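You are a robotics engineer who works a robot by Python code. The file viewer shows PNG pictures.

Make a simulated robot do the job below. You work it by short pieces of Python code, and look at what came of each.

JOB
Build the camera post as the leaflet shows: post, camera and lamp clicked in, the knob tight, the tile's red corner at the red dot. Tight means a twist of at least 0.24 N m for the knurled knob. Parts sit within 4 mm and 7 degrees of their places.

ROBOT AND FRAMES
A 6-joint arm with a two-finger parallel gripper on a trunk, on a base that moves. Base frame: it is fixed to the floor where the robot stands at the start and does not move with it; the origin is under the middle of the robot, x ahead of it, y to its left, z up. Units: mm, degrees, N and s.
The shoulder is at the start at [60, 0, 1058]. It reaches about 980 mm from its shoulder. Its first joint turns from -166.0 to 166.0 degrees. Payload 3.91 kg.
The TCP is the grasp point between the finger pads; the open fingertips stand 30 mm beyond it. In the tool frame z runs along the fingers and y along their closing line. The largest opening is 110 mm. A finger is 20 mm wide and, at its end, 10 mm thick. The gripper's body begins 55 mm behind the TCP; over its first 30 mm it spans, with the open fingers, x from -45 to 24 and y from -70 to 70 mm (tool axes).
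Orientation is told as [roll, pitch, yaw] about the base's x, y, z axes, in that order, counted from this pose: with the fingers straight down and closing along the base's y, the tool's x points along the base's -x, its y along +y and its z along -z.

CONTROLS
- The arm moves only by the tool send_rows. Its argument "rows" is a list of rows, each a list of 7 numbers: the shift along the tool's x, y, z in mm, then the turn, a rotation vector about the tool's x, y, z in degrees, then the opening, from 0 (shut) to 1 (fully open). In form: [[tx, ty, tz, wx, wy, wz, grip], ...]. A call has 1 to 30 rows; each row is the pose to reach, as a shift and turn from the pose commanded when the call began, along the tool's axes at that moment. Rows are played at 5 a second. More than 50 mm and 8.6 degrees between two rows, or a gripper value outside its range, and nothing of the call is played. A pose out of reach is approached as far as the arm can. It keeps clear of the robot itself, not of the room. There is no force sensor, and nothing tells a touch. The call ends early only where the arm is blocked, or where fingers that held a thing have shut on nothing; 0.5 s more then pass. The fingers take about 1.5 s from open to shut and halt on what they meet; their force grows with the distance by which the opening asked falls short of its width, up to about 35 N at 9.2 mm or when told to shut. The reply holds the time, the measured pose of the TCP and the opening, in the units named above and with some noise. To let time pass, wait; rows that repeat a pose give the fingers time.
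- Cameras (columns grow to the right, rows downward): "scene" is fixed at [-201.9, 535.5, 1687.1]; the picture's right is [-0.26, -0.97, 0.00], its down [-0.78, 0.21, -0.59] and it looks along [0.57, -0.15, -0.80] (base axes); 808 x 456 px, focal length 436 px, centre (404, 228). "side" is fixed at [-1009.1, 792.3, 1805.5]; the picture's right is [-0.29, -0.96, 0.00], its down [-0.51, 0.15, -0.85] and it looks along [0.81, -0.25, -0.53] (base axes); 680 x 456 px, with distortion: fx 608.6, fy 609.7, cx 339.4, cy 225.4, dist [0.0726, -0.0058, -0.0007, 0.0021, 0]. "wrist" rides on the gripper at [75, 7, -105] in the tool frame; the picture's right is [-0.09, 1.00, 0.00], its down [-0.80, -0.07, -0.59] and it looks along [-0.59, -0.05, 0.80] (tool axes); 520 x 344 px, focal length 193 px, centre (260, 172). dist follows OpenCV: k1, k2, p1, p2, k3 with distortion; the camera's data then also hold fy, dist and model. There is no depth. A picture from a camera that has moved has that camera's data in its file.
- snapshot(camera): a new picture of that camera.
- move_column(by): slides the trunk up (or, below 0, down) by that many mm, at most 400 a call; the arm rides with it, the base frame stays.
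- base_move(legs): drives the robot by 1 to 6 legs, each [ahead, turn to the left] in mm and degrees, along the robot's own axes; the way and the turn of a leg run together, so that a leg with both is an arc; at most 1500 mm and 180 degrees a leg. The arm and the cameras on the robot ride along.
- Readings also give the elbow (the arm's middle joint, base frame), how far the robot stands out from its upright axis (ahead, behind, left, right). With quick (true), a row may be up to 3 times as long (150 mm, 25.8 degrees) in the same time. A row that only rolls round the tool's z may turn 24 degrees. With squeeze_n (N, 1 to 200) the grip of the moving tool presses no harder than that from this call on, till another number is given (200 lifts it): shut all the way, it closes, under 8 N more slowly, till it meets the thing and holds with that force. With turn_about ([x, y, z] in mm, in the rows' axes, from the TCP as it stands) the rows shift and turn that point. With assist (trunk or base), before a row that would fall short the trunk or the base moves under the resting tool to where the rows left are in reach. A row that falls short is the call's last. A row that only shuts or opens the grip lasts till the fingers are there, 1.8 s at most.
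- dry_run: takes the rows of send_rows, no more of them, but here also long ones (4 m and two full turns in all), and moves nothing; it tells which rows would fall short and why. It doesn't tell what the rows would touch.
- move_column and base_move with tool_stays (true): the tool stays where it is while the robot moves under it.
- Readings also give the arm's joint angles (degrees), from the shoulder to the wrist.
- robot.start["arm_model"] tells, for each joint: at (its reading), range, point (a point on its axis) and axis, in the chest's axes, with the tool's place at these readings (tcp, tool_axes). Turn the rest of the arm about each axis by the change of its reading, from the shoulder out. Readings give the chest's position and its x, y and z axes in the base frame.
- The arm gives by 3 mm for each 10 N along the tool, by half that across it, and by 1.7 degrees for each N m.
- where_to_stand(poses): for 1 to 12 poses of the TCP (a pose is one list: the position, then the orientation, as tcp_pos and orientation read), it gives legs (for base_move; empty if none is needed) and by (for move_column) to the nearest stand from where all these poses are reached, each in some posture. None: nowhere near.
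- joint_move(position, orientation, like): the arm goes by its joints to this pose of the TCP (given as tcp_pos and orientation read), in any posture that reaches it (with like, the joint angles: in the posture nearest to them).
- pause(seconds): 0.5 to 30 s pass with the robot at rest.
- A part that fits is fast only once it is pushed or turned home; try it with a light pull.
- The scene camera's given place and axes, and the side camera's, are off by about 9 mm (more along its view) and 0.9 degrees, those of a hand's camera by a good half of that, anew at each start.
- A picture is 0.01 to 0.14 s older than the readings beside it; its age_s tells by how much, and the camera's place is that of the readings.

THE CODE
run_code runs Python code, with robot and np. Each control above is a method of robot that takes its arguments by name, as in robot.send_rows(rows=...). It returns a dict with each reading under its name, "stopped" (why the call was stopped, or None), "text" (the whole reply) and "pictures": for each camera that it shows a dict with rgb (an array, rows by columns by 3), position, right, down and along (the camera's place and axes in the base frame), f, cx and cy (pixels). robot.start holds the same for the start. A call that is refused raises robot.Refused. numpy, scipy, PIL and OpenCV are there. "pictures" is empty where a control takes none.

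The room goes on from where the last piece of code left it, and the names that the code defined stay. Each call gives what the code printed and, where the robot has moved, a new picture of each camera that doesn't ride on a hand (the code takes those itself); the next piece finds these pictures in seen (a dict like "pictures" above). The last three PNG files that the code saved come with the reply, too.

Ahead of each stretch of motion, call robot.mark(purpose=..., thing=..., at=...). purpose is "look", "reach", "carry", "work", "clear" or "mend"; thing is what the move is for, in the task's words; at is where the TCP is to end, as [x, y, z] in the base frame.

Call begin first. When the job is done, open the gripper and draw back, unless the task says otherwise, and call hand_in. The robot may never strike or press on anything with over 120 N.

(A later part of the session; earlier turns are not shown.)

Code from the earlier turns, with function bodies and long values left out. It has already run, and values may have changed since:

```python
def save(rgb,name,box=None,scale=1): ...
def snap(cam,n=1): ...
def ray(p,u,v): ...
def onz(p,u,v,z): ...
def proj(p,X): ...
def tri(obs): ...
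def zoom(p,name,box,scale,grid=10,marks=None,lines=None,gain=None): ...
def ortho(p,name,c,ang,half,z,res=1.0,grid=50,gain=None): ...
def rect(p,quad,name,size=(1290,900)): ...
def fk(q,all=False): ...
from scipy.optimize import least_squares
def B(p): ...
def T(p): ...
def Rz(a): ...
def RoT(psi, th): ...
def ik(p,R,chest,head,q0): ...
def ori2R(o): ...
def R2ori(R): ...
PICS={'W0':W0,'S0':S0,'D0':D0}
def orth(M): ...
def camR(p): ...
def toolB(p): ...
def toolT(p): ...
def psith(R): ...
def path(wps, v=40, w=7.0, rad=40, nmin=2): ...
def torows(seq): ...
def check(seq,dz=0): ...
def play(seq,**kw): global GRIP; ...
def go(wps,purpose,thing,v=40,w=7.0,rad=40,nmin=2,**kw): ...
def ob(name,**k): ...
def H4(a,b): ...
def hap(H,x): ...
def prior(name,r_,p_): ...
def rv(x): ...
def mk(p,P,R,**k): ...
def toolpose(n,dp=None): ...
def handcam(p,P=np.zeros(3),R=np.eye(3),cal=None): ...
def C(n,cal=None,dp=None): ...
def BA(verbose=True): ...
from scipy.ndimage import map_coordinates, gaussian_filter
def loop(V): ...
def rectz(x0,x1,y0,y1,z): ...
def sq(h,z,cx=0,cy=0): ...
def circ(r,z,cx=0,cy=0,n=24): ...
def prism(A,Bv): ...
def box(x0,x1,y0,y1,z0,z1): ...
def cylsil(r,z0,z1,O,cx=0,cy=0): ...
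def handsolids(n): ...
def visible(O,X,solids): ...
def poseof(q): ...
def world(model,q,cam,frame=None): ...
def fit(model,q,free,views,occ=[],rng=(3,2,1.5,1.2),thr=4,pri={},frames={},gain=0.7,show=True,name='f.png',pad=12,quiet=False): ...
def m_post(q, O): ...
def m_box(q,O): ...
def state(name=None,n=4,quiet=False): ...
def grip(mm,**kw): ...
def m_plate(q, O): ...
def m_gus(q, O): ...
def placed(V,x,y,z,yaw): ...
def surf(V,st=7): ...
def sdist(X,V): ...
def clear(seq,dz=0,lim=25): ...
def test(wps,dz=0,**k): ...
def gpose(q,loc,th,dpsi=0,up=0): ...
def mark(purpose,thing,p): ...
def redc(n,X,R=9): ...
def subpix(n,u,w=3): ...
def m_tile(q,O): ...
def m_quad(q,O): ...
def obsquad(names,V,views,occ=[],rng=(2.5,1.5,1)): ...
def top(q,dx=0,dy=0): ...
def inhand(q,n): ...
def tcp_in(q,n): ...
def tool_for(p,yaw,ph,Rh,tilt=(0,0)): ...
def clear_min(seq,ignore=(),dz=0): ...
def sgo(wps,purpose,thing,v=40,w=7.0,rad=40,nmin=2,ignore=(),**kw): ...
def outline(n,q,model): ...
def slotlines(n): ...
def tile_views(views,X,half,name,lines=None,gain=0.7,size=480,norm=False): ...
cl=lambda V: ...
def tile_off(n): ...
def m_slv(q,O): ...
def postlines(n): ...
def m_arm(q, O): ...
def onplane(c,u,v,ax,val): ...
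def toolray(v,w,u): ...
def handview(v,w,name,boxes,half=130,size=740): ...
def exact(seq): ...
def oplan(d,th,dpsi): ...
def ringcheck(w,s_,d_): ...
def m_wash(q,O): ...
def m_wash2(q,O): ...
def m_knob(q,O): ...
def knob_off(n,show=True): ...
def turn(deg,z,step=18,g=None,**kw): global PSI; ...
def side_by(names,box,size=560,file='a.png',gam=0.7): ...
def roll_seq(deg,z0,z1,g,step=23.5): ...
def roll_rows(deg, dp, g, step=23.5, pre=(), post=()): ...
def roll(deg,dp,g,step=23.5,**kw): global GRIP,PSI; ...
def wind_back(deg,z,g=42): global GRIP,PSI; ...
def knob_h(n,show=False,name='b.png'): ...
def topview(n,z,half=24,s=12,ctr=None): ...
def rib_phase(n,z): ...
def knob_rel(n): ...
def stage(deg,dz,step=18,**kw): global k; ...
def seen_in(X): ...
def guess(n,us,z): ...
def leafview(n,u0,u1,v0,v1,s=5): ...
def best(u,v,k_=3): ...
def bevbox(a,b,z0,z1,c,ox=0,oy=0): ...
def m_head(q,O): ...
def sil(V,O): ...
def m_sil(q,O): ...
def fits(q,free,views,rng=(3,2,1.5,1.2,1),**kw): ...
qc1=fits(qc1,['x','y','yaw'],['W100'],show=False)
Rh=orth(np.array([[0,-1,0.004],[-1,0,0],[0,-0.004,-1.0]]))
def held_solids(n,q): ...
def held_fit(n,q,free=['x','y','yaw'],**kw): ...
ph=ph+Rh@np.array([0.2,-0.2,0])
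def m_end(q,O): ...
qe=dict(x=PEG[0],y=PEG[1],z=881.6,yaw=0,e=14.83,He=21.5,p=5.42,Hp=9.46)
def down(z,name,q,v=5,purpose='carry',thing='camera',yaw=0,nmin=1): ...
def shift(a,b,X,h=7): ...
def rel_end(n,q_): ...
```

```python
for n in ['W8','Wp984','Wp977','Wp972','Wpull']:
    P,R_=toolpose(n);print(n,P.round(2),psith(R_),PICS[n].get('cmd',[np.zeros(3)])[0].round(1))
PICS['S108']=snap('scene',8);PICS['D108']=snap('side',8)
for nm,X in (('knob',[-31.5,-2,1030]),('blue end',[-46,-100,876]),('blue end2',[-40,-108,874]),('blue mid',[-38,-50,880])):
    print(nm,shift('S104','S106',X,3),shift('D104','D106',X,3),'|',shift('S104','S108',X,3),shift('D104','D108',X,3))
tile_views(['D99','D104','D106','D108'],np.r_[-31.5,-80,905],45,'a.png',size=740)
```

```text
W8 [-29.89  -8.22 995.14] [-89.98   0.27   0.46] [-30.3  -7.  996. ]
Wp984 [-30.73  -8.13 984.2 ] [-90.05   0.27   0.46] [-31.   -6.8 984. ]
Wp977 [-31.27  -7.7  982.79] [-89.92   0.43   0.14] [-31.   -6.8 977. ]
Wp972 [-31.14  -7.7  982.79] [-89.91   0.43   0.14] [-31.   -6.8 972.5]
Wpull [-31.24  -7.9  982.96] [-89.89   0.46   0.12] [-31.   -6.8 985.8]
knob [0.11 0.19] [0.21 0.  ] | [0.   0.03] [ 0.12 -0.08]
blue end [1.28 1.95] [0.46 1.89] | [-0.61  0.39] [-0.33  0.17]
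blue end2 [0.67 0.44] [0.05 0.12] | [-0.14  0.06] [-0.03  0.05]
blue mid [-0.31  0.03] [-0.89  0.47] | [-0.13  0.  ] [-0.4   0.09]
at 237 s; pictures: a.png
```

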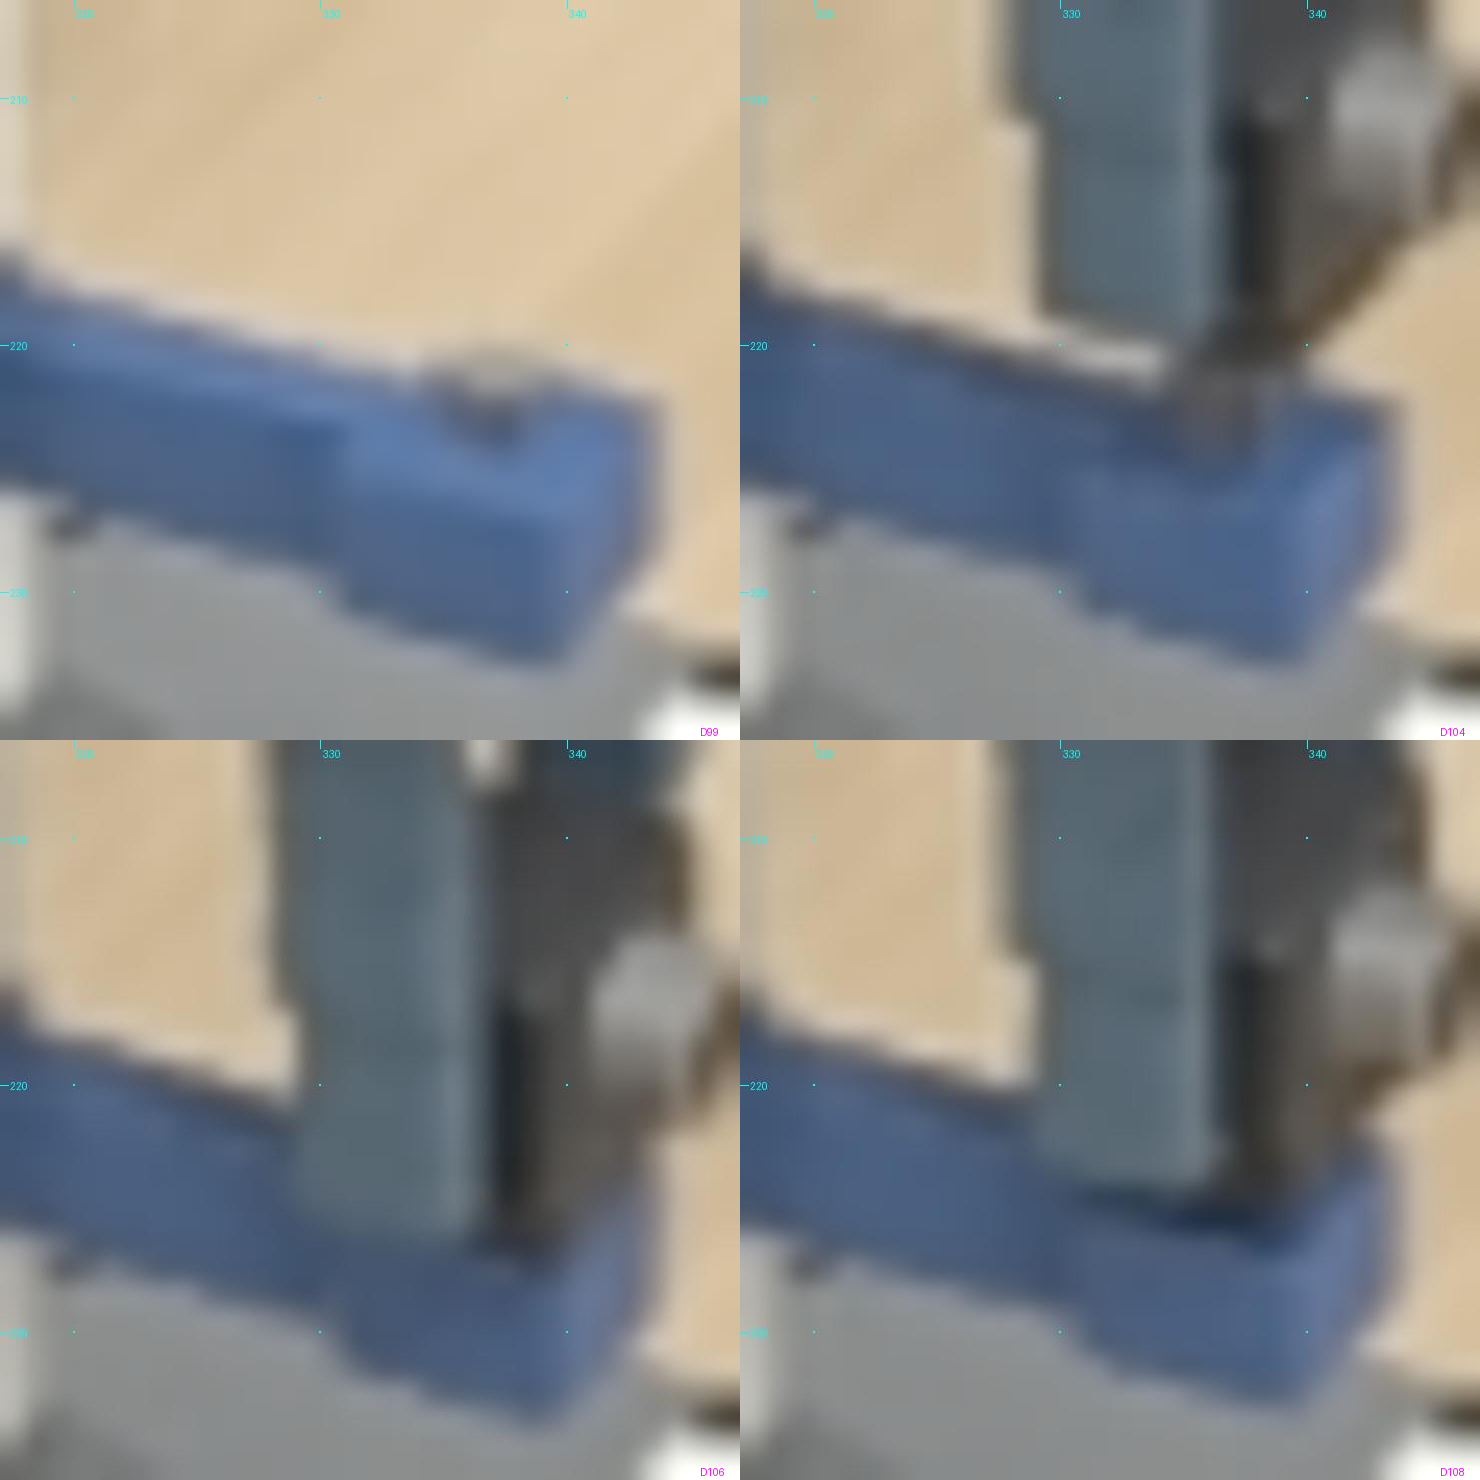

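```python
PEG=np.array([-31.7,-93.3])
p,R=tool_for([*PEG,927.0],0,ph,Rh);r=go([(p,R)],'mend','camera',v=10,nmin=1);state('W109')
P,R_=toolpose('W109');print('foot',(P+R_@ph).round(2))
q=fit(m_end,qe,['x','y'],['W109'],occ=held_solids('W109',qc1),rng=(2,1.5,1),show=False)
f=down(906.5,'W110',qc1,v=8,purpose='mend');rel_end('W110',qc1)
if f[2]<908:
    f=down(890.5,'W111',qc1,v=5,purpose='work');rel_end('W111',qc1)
    side_by(['W107','W110','W111'],(225,110,285,160),file='a.png')
```

```text
rows 4 end q [ 16.  10.   0. 132.  -0.  38.  -9.] margin [148.  94.  99.  14. 164.  77. 163.] min|q6| 35.0 err 0.0
W109 t 237.7 tcp [-32.8 -93.2 970.1] [-90.06   0.24   0.01] err [-1.  -0.3  0.1] [-0.01  0.01 -0.06] (rd [-1.3  0.2  0.5] ) open 45.2 q [15.9, 10.2, 0.0, 132.3, 0.0, 37.7, -9.0] chest [82.5, 98.3, 1058.1]
foot [-32.69 -93.64 927.12]
x=-32.46(0.10) y=-93.75(0.10) | n 67 med px 0.21
rows 5 end q [ 16.  13.   0. 133.  -0.  34.  -9.] margin [148.  94.  99.  14. 164.  78. 163.] min|q6| 34.0 err 0.0
W110 t 239.1 tcp [-32.9 -94.6 948.8] [-90.11   0.19  -0.02] err [-1.1 -1.7 -0.7] [ 0.04 -0.02 -0.11] (rd [-0.7 -0.9 -0.8] ) open 45.2 q [15.8, 12.7, 0.0, 133.5, 0.0, 33.9, -8.8] chest [82.7, 98.3, 1058.1]
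None foot [-32.75 -95.   905.83] cmd z 906.5
  in hand: x=0.16(0.07) y=0.01(0.05) yaw=-0.01(0.20) | n 113 med px 0.18
W110 block rel foot 0.36 -0.3
rows 5 end q [ 16.  15.   0. 134.  -0.  31.  -9.] margin [148.  97.  99.  13. 164.  81. 163.] min|q6| 31.0 err 0.0
W111 t 240.3 tcp [-32.3 -95.6 941.1] [-89.78  -0.85   0.03] err [-0.5 -2.8  7.6] [1.08 0.03 0.22] (rd [-0.7 -2.6  8.3] ) open 45.3 q [16.2, 13.5, 0.0, 134.5, 0.5, 31.3, -10.0] chest [80.9, 97.8, 1059.6]
None foot [-32.19 -95.29 898.13] cmd z 890.5
  in hand: x=0.16(0.07) y=0.19(0.05) yaw=0.24(0.20) | n 114 med px 0.18
W111 block rel foot 0.19 2.09
at 240 s; pictures: scene, side, b.png, a.png
```

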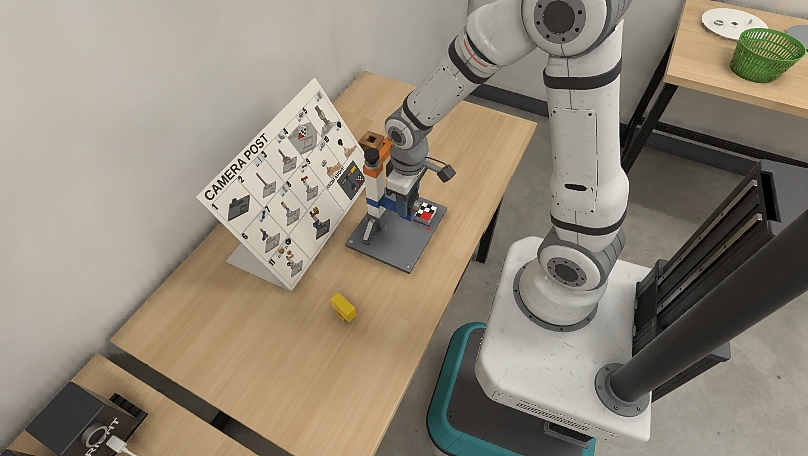

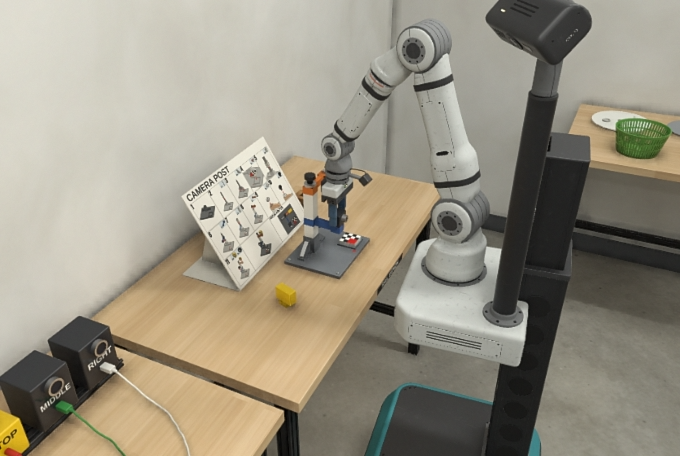

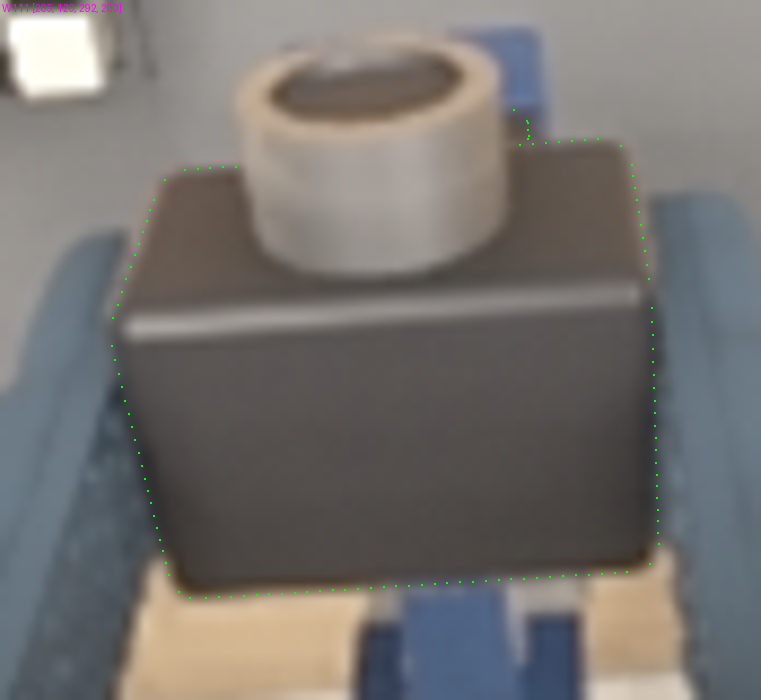

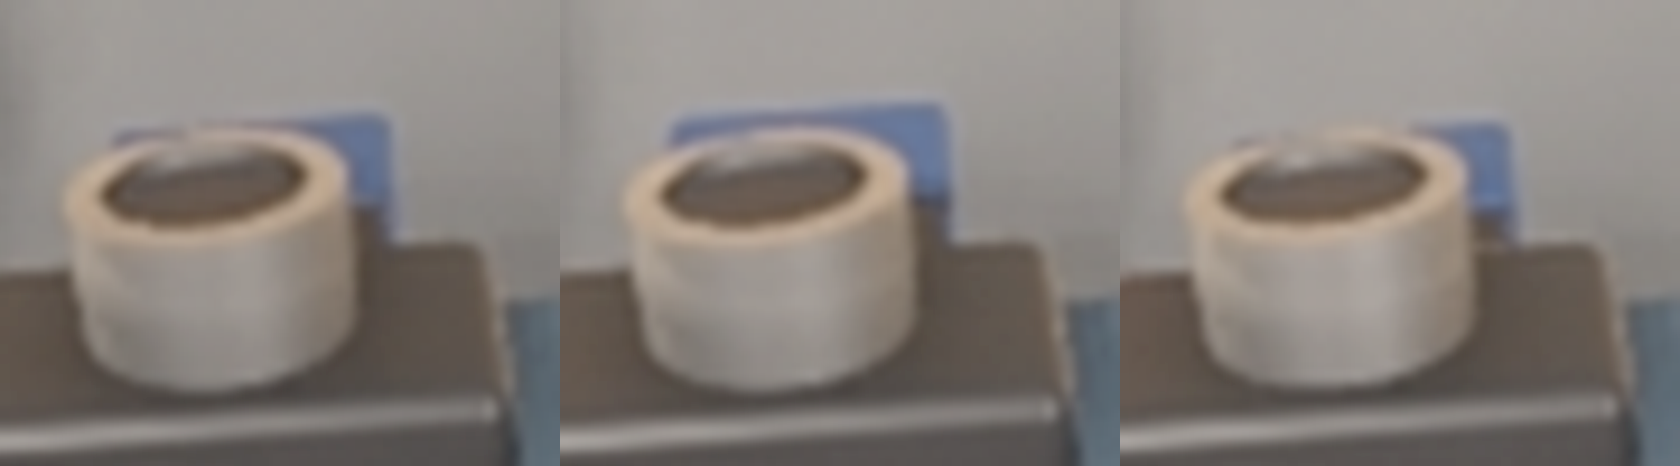

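```python
f=down(904.0,'W112',qc1,v=4,purpose='work')
rel_end('W112',qc1)
side_by(['W110','W111','W112'],(225,110,285,160),file='a.png')
PICS['D112']=snap('side',8);tile_views(['D104','D112'],np.r_[-31.5,-80,905],45,'b.png',size=740)
```

```text
rows 5 end q [ 16.  13.   0. 133.  -0.  34.  -9.] margin [148.  97.  99.  13. 164.  81. 163.] min|q6| 32.0 err 0.0
W112 t 241.5 tcp [-31.1 -94.3 945.2] [-89.99   0.99   0.15] err [ 0.7 -1.5 -1.8] [-0.76  0.15  0.02] (rd [ 0.9 -0.9 -1. ] ) open 45.2 q [16.1, 13.5, 0.0, 133.2, 0.0, 34.2, -9.2] chest [83.2, 98.4, 1058.5]
None foot [-31.08 -95.35 902.25] cmd z 904.0
  in hand: x=0.23(0.07) y=0.66(0.06) yaw=0.31(0.21) | n 115 med px 0.2
W112 block rel foot 0.22 1.57
at 242 s; pictures: scene, side, a.png, b.png
```

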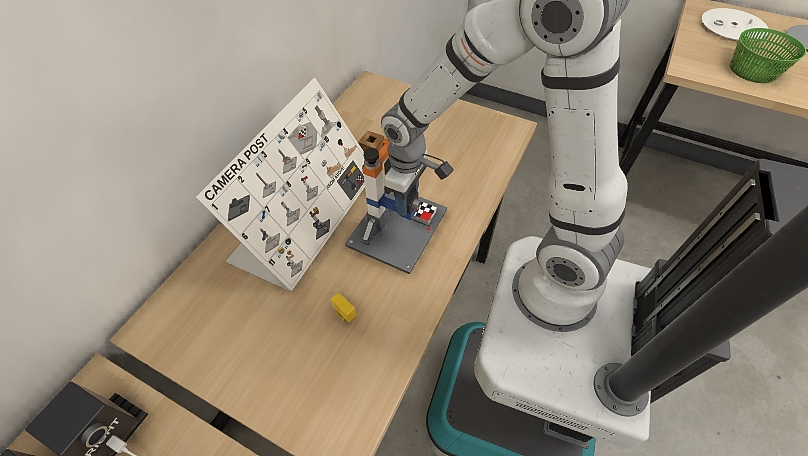

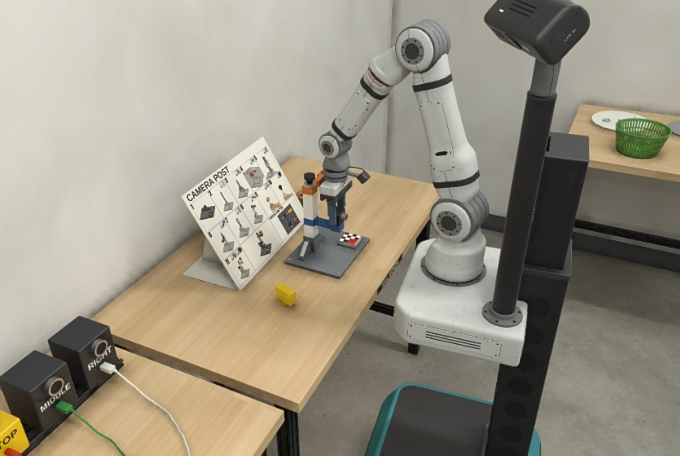

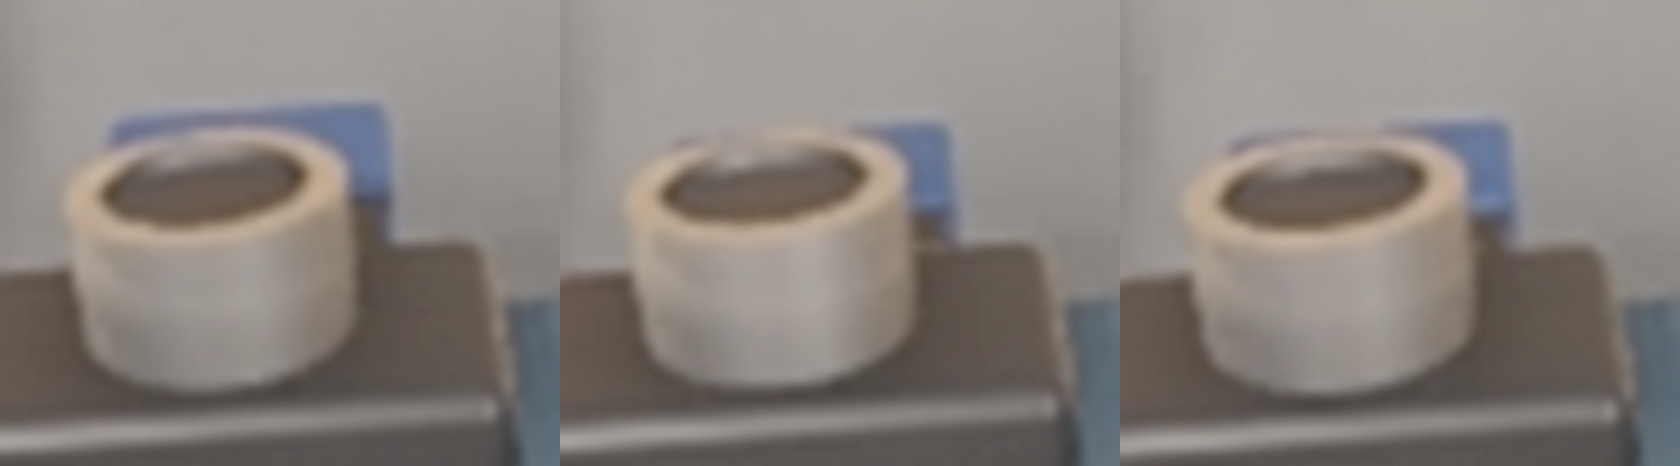

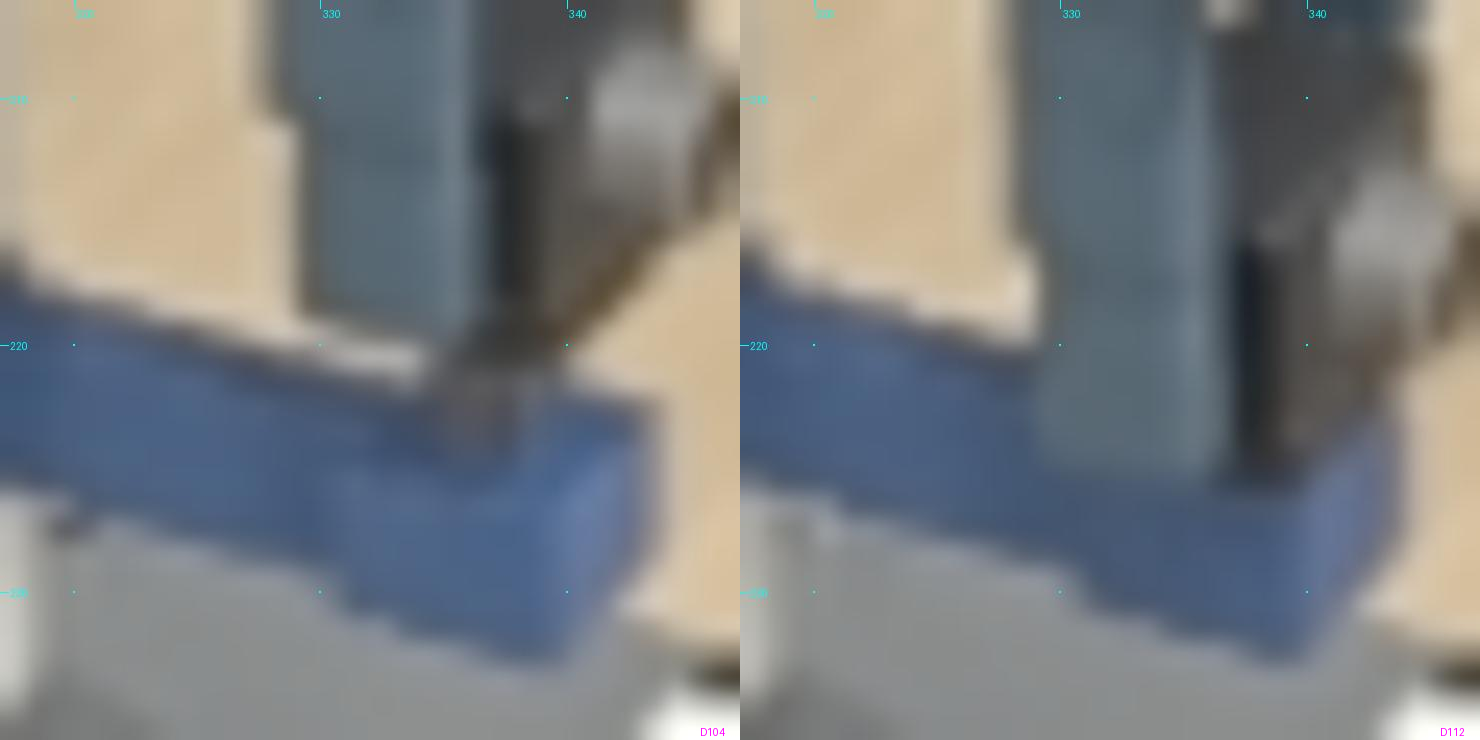

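```python
PEG=np.array([-31.5,-94.6])
f=down(905.5,'W113',qc1,v=4,purpose='work')
rel_end('W113',qc1)
side_by(['W110','W112','W113'],(225,110,285,160),file='a.png')
PICS['D113']=snap('side',8);tile_views(['D104','D113'],np.r_[-31.5,-80,905],45,'b.png',size=740)
```

```text
rows 2 end q [ 16.  13.   0. 134.  -0.  34.  -9.] margin [148.  97.  99.  13. 164.  81. 163.] min|q6| 34.0 err 0.0
W113 t 242.3 tcp [-30.4 -94.5 948. ] [-90.06   0.13   0.13] err [ 1.2 -0.4 -0.5] [ 0.1   0.13 -0.06] (rd [ 0.9  0.4 -1.2] ) open 45.2 q [16.3, 12.7, 0.0, 133.6, 0.2, 33.7, -9.6] chest [83.1, 98.4, 1058.8]
None foot [-30.44 -94.88 905.04] cmd z 905.5
  in hand: x=0.30(0.07) y=0.61(0.06) yaw=0.35(0.21) | n 111 med px 0.19
W113 block rel foot -0.18 0.7
at 242 s; pictures: scene, side, a.png, b.png
```

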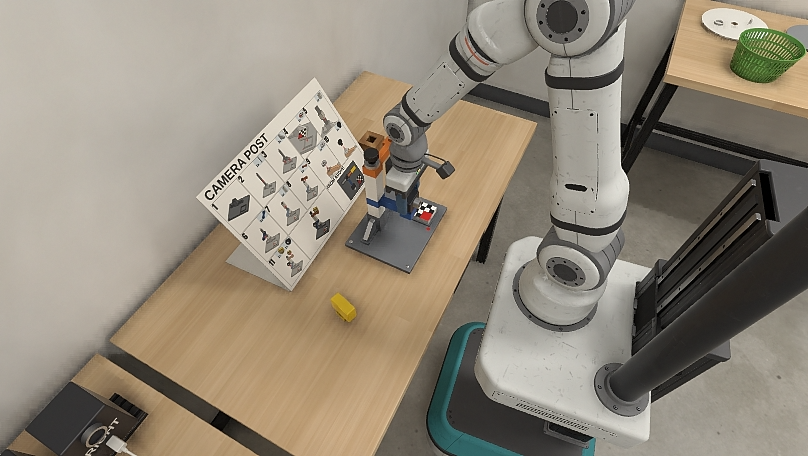

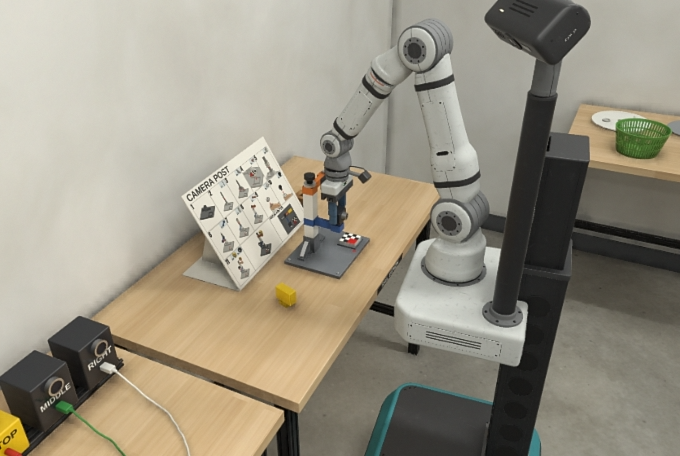

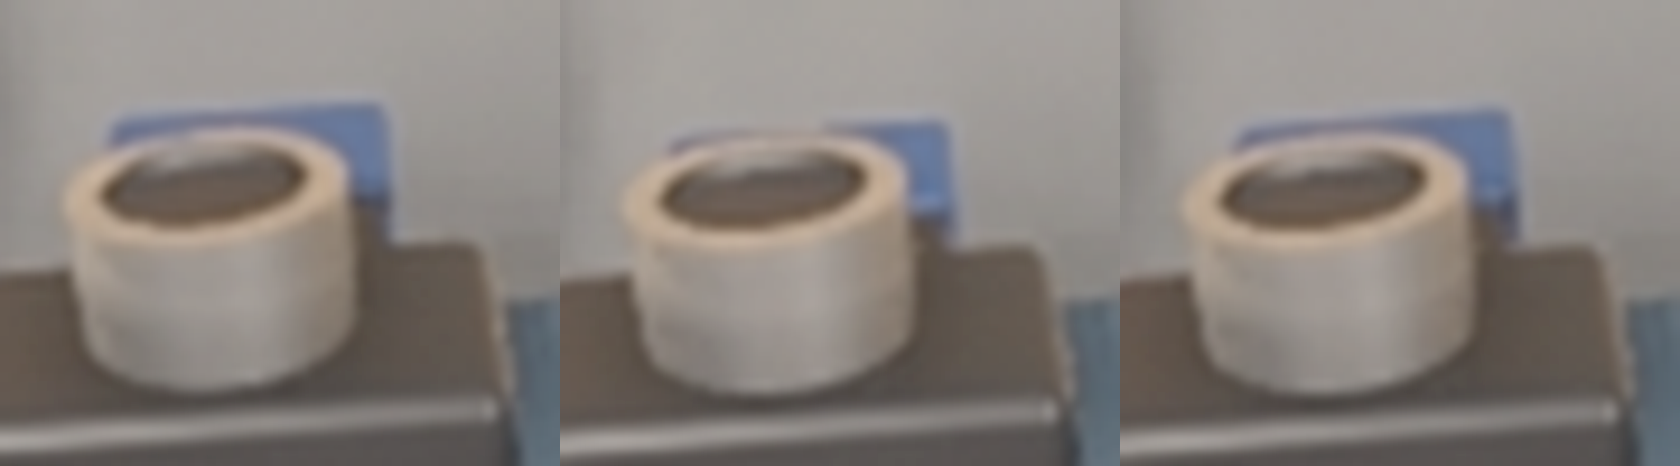

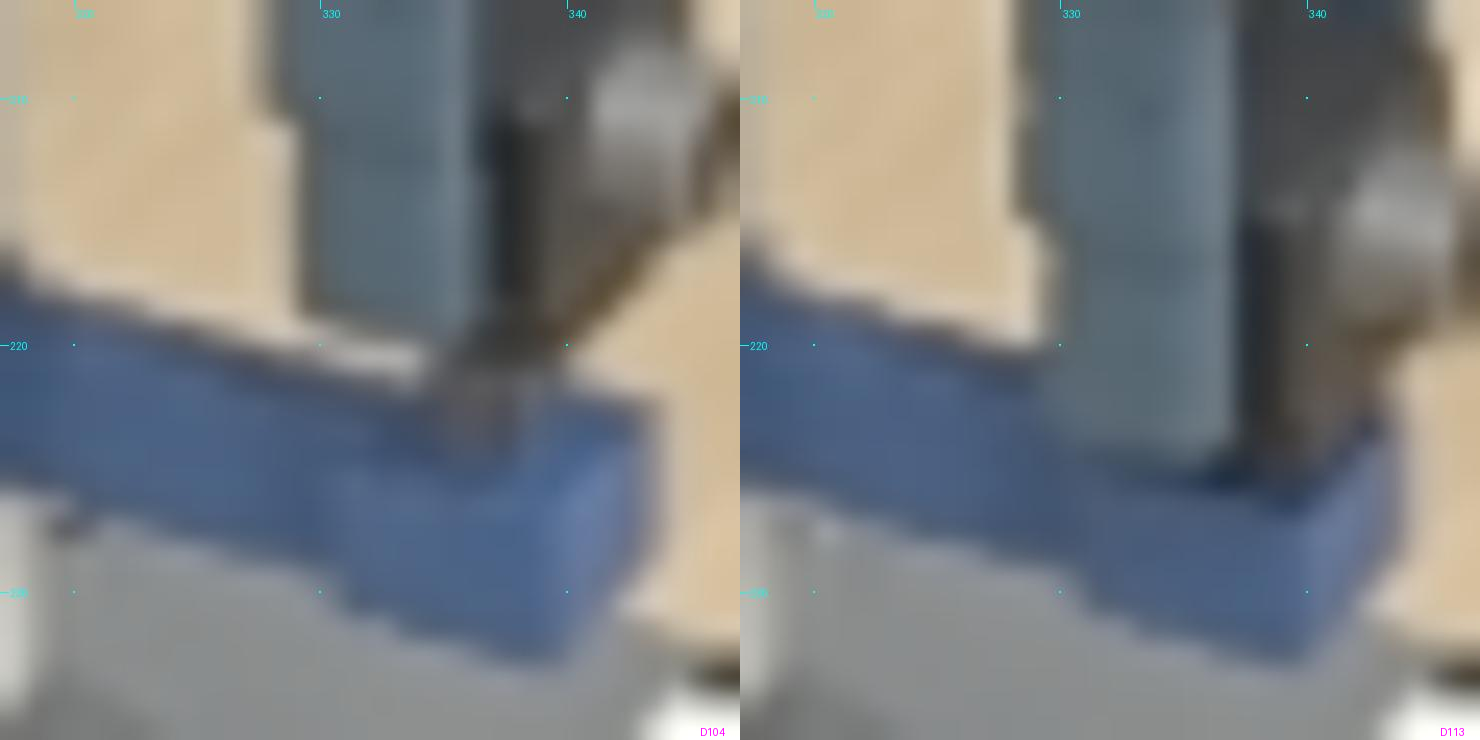

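```python
def patch_shift(a,b,box):
    A=PICS[a]['rgb'];Bm=PICS[b]['rgb'];x0,y0,x1,y1=box;yy,xx=np.mgrid[y0:y1,x0:x1];sub=Bm[y0-10:y1+10,x0-10:x1+10]
    def f(d): return np.concatenate([(map_coordinates(sub[...,k_],[yy+d[1]-y0+10,xx+d[0]-x0+10],order=3)*(1+d[2]/10)+d[3]*10-A[yy,xx,k_]).ravel() for k_ in range(3)])
    r=least_squares(f,[0.,0.,0,0],loss='soft_l1',f_scale=4);return r.x[:2].round(2)
boxes={'lens':(234,125,258,137),'backL':(219,182,232,193),'backR':(272,179,284,190),'frontR':(267,131,279,141),'block':(258,117,271,127)}
for n in ['W105','W106','W107','W108','W109','W110','W111','W112','W113']:
    P,R_=toolpose(n);print(n,(P+R_@ph).round(1),psith(R_)[1],{k_:patch_shift('W105',n,b).tolist() for k_,b in boxes.items()})
side_by(['W105','W107','W111','W112','W113'],(245,112,285,150),size=320,file='a.png')
side_by(['W105','W107','W111','W112','W113'],(225,180,295,215),size=320,file='b.png')
```

```text
W105 [-32.4 -94.5 907.6] 0.21 {'lens': [0.0, 0.0], 'backL': [0.0, 0.0], 'backR': [0.0, 0.0], 'frontR': [0.0, 0.0], 'block': [0.0, 0.0]}
W106 [-31.7 -94.5 899.8] -0.05 {'lens': [-0.03, 0.02], 'backL': [-0.01, 0.03], 'backR': [0.04, 0.01], 'frontR': [0.14, -0.01], 'block': [0.8, 1.48]}
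W107 [-31.1 -94.2 899. ] -0.58 {'lens': [-0.08, 0.04], 'backL': [-0.04, 0.07], 'backR': [0.03, 0.04], 'frontR': [0.03, 0.04], 'block': [0.82, 1.56]}
W108 [-32.2 -93.8 907.2] 0.19 {'lens': [-0.05, -0.01], 'backL': [-0.02, 0.1], 'backR': [0.01, 0.05], 'frontR': [-0.08, 0.06], 'block': [-0.11, -0.12]}
W109 [-32.7 -93.6 927.1] 0.24 {'lens': [-0.05, -0.02], 'backL': [-0.05, 0.02], 'backR': [0.02, 0.05], 'frontR': [-0.1, 0.07], 'block': [0.48, 0.42]}
W110 [-32.8 -95.  905.8] 0.19 {'lens': [-0.05, -0.0], 'backL': [-0.02, 0.12], 'backR': [0.03, 0.05], 'frontR': [-0.09, 0.04], 'block': [0.08, 0.32]}
W111 [-32.2 -95.3 898.1] -0.85 {'lens': [-0.05, -0.11], 'backL': [-0.19, 0.36], 'backR': [0.15, 0.09], 'frontR': [0.1, 0.24], 'block': [0.96, 2.5]}
W112 [-31.1 -95.4 902.2] 0.99 {'lens': [-0.19, 0.41], 'backL': [-0.15, 0.65], 'backR': [0.15, 0.48], 'frontR': [0.19, 0.55], 'block': [0.74, 2.25]}
W113 [-30.4 -94.9 905. ] 0.13 {'lens': [-0.2, 0.42], 'backL': [-0.12, 0.61], 'backR': [0.23, 0.52], 'frontR': [0.32, 0.54], 'block': [0.63, 1.14]}
at 242 s; pictures: a.png, b.png
```

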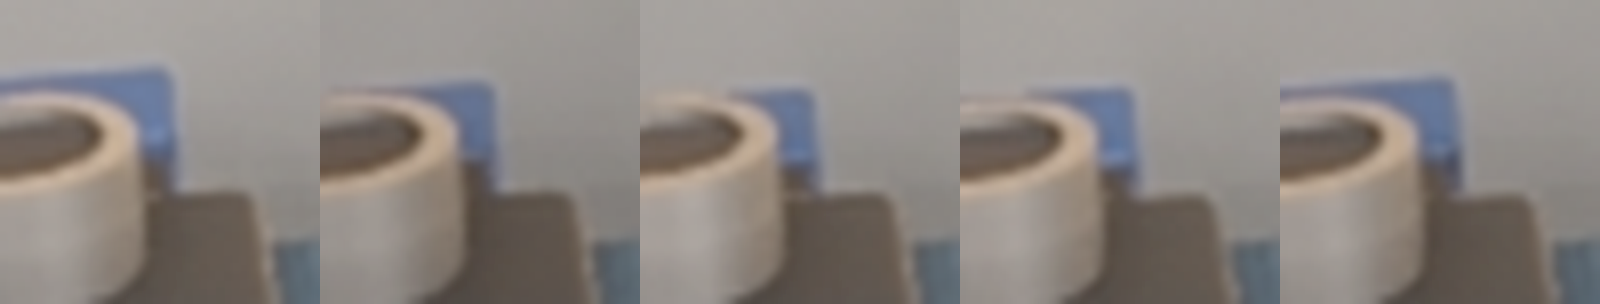

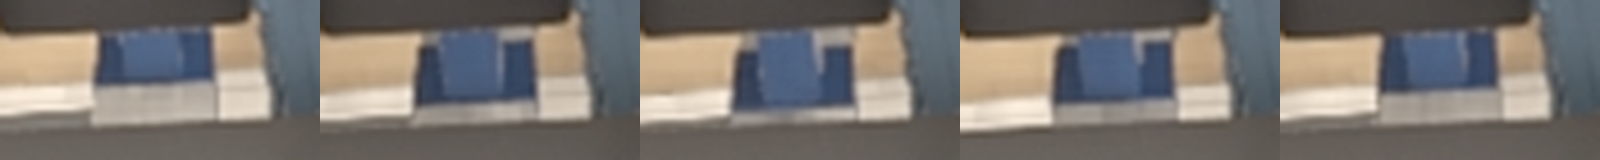

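```python
PEG=np.array([-31.5,-94.0])
p,R=tool_for([*PEG,925.0],0,ph,Rh);r=go([(p,R)],'mend','camera',v=10,nmin=1);state('W114')
f=down(906.0,'W115',qc1,v=8,purpose='mend');print(patch_shift('W105','W115',boxes['block']))
if f[2]<907.5:
    PEG=np.array([-31.5,-94.5])
    f=down(887.0,'W116',qc1,v=5,purpose='work');print({k_:patch_shift('W105','W116',b).tolist() for k_,b in boxes.items()})
    PICS['D116']=snap('side',6);PICS['S116']=snap('scene',6);print('knob',shift('D104','D116',[-31.5,-2,1030],3),shift('S104','S116',[-31.5,-2,1030],3))
    side_by(['W111','W115','W116'],(225,110,285,160),file='a.png')
    tile_views(['D104','D116'],np.r_[-31.5,-50,930],130,'b.png',size=740)
```

```text
rows 4 end q [ 16.  10.   0. 133.  -0.  37.  -9.] margin [148.  94.  99.  13. 164.  78. 163.] min|q6| 34.0 err 0.0
W114 t 243.4 tcp [-30.4 -94.2 967.5] [-90.07   0.26   0.13] err [ 1.2 -0.7 -0.5] [-0.03  0.13 -0.07] (rd [ 1.4 -1.6 -1.1] ) open 45.2 q [16.2, 10.3, 0.0, 132.6, 0.0, 37.4, -9.4] chest [82.9, 98.0, 1058.7]
rows 4 end q [ 16.  13.   0. 133.  -0.  34.  -9.] margin [148.  95.  99.  14. 164.  78. 163.] min|q6| 34.0 err 0.0
W115 t 244.5 tcp [-30.8 -94.1 949.4] [-90.09   0.26   0.11] err [ 0.8 -0.5  0.4] [-0.04  0.11 -0.09] (rd [ 0.6 -0.9  0.5] ) open 45.2 q [16.2, 12.7, 0.0, 133.3, 0.0, 34.2, -9.3] chest [82.9, 98.1, 1058.7]
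None foot [-30.74 -94.58 906.44] cmd z 906.0
  in hand: x=0.31(0.06) y=0.62(0.06) yaw=0.33(0.21) | n 114 med px 0.19
[0.17 0.32]
rows 6 end q [ 16.  15.   0. 134.  -0.  31.  -9.] margin [148.  97.  99.  13. 164.  81. 163.] min|q6| 31.0 err 0.0
W116 t 245.9 tcp [-31.2 -95.7 940.6] [-90.14  -0.62  -0.  ] err [ 0.4 -1.7 10.6] [ 0.85 -0.   -0.14] (rd [ 0.1 -1.  10.4] ) open 45.2 q [16.2, 13.7, 0.0, 134.1, 0.2, 31.7, -9.4] chest [80.7, 97.2, 1059.2]
None foot [-31.06 -95.54 897.57] cmd z 887.0
  in hand: x=0.31(0.07) y=0.67(0.06) yaw=0.21(0.21) | n 110 med px 0.19
{'lens': [-0.19, 0.42], 'backL': [-0.11, 0.65], 'backR': [0.15, 0.51], 'frontR': [0.03, 0.63], 'block': [0.81, 2.42]}
knob [ 0.35 -0.06] [0.25 0.14]
at 246 s; pictures: scene, side, a.png, b.png
```

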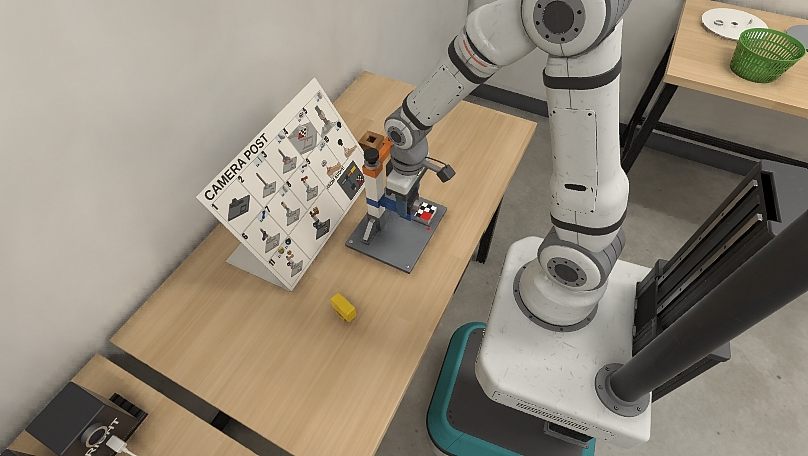

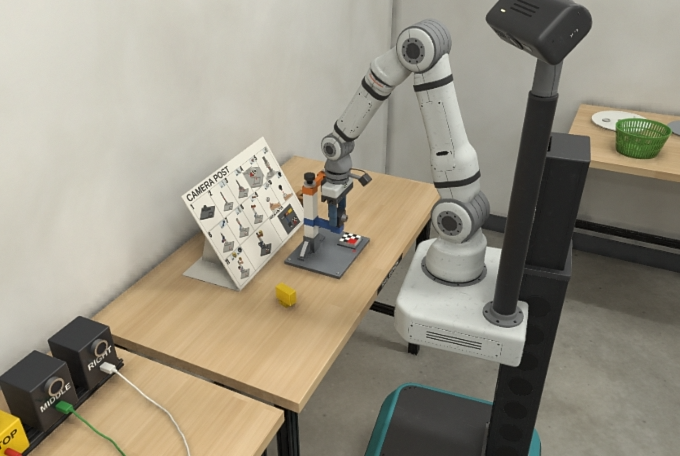

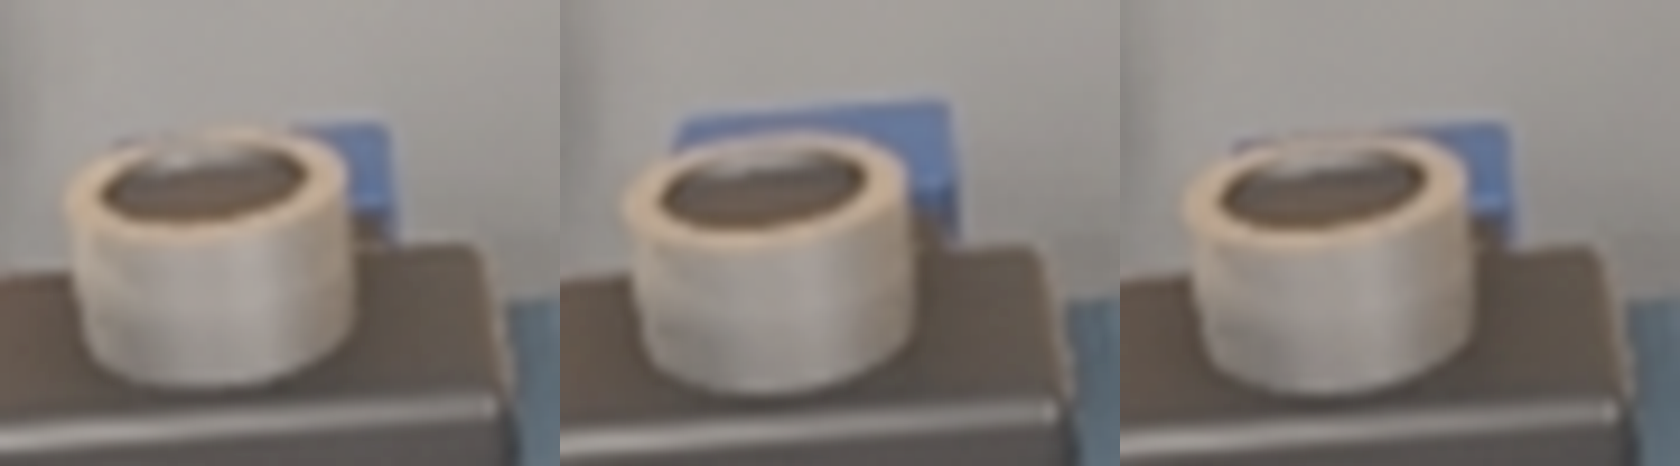

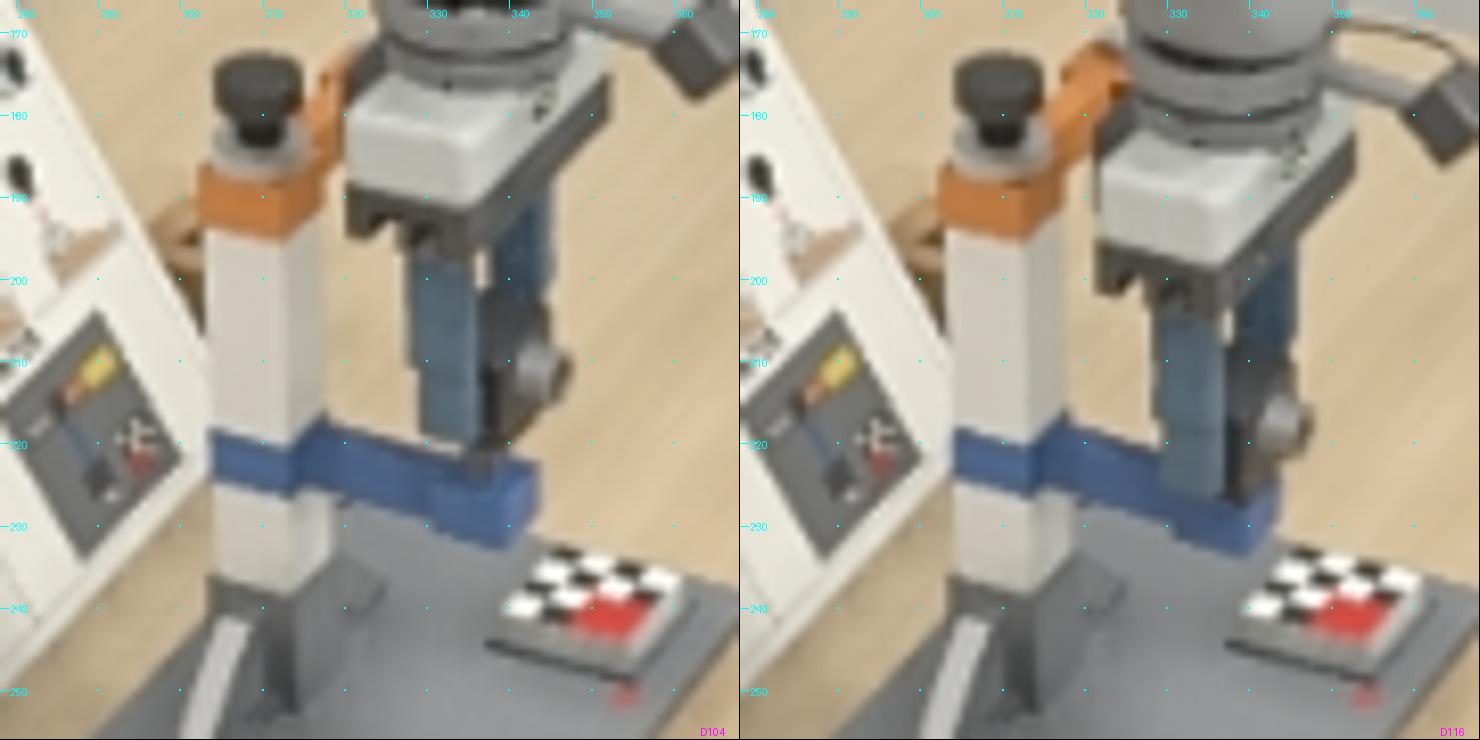

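```python
f=down(901.0,'W117',qc1,v=5,purpose='work');print({k_:patch_shift('W105','W117',b).tolist() for k_,b in boxes.items()})
p,R=tool_for([*PEG,908.0],0,ph,Rh);mark('work','camera',p)
r=grip(0,squeeze_n=2.5);print(r['opening'],r['clock']);state('W118')
```

```text
rows 5 end q [ 16.  14.   0. 133.  -0.  33.  -9.] margin [148.  98.  99.  13. 164.  82. 163.] min|q6| 31.0 err 0.0
W117 t 247.2 tcp [-31.5 -94.3 943.4] [-90.05   0.12   0.01] err [ 0.1 -0.3 -0.6] [ 0.11  0.01 -0.05] (rd [-0.7  0.2 -1.3] ) open 45.2 q [16.1, 13.4, 0.0, 133.7, 0.0, 33.0, -9.3] chest [82.3, 97.4, 1058.5]
None foot [-31.42 -94.7  900.4 ] cmd z 901.0
  in hand: x=0.30(0.06) y=0.68(0.05) yaw=0.26(0.21) | n 114 med px 0.18
{'lens': [-0.2, 0.42], 'backL': [-0.13, 0.65], 'backR': [0.16, 0.5], 'frontR': [0.04, 0.62], 'block': [0.77, 2.3]}
45.8 247.6
W118 t 247.6 tcp [-31.2 -94.4 943.3] [-90.04   0.13   0.05] err [ 0.4 -0.4 -0.7] [ 0.1   0.05 -0.04] (rd [-0.5  0.1 -1.3] ) open 45.8 q [16.2, 13.4, 0.0, 133.8, 0.1, 32.9, -9.5] chest [82.4, 97.6, 1058.7]
at 248 s; pictures: scene, side, b.png
```

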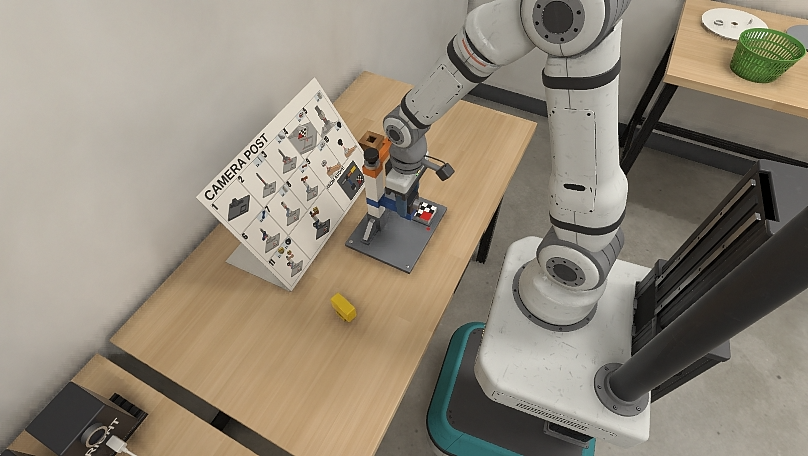

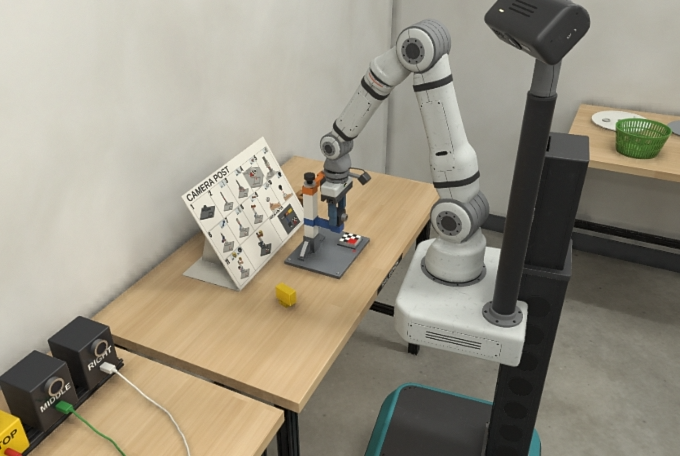

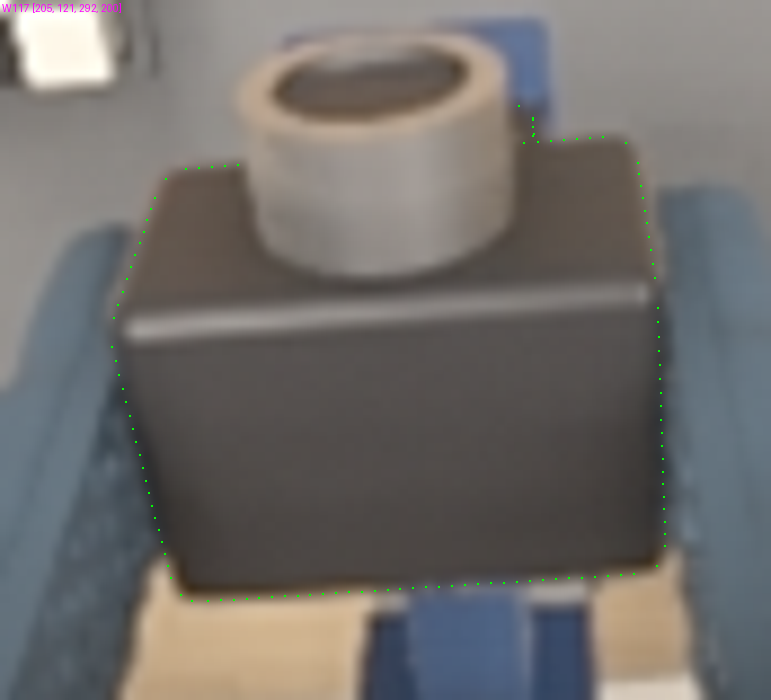

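```python
r=go([(p,R)],'work','camera',v=2.5,nmin=2);print(r['stopped']);state('W119')
P,R_=toolpose('W119');print('foot if it followed',(P+R_@ph).round(2))
for n in ['W118','W119']: print({k_:patch_shift('W117',n,b).tolist() for k_,b in boxes.items()})
side_by(['W115','W118','W119'],(200,105,300,205),file='a.png')
PICS['D119']=snap('side',8);tile_views(['D112','D119'],np.r_[-31.5,-80,905],45,'b.png',size=740)
```

```text
rows 5 end q [ 16.  13.   0. 133.  -0.  34.  -9.] margin [148.  97.  99.  13. 164.  81. 163.] min|q6| 33.0 err 0.0
None
W119 t 249.0 tcp [-31.7 -93.3 950.2] [-90.02   0.13   0.15] err [-0.1  0.7 -0.8] [ 0.1   0.15 -0.02] (rd [ 0.1  1.9 -0.4] ) open 46.2 q [16.1, 12.4, 0.0, 133.5, 0.2, 34.2, -9.5] chest [82.6, 97.7, 1058.7]
foot if it followed [-31.7  -93.7  907.18]
{'lens': [0.01, -0.0], 'backL': [-0.2, -0.05], 'backR': [0.23, -0.08], 'frontR': [0.04, -0.01], 'block': [0.02, 0.02]}
{'lens': [0.49, 0.74], 'backL': [0.18, -1.36], 'backR': [-0.03, -1.22], 'frontR': [-0.09, -0.27], 'block': [-0.29, -1.11]}
at 249 s; pictures: scene, side, a.png, b.png
```

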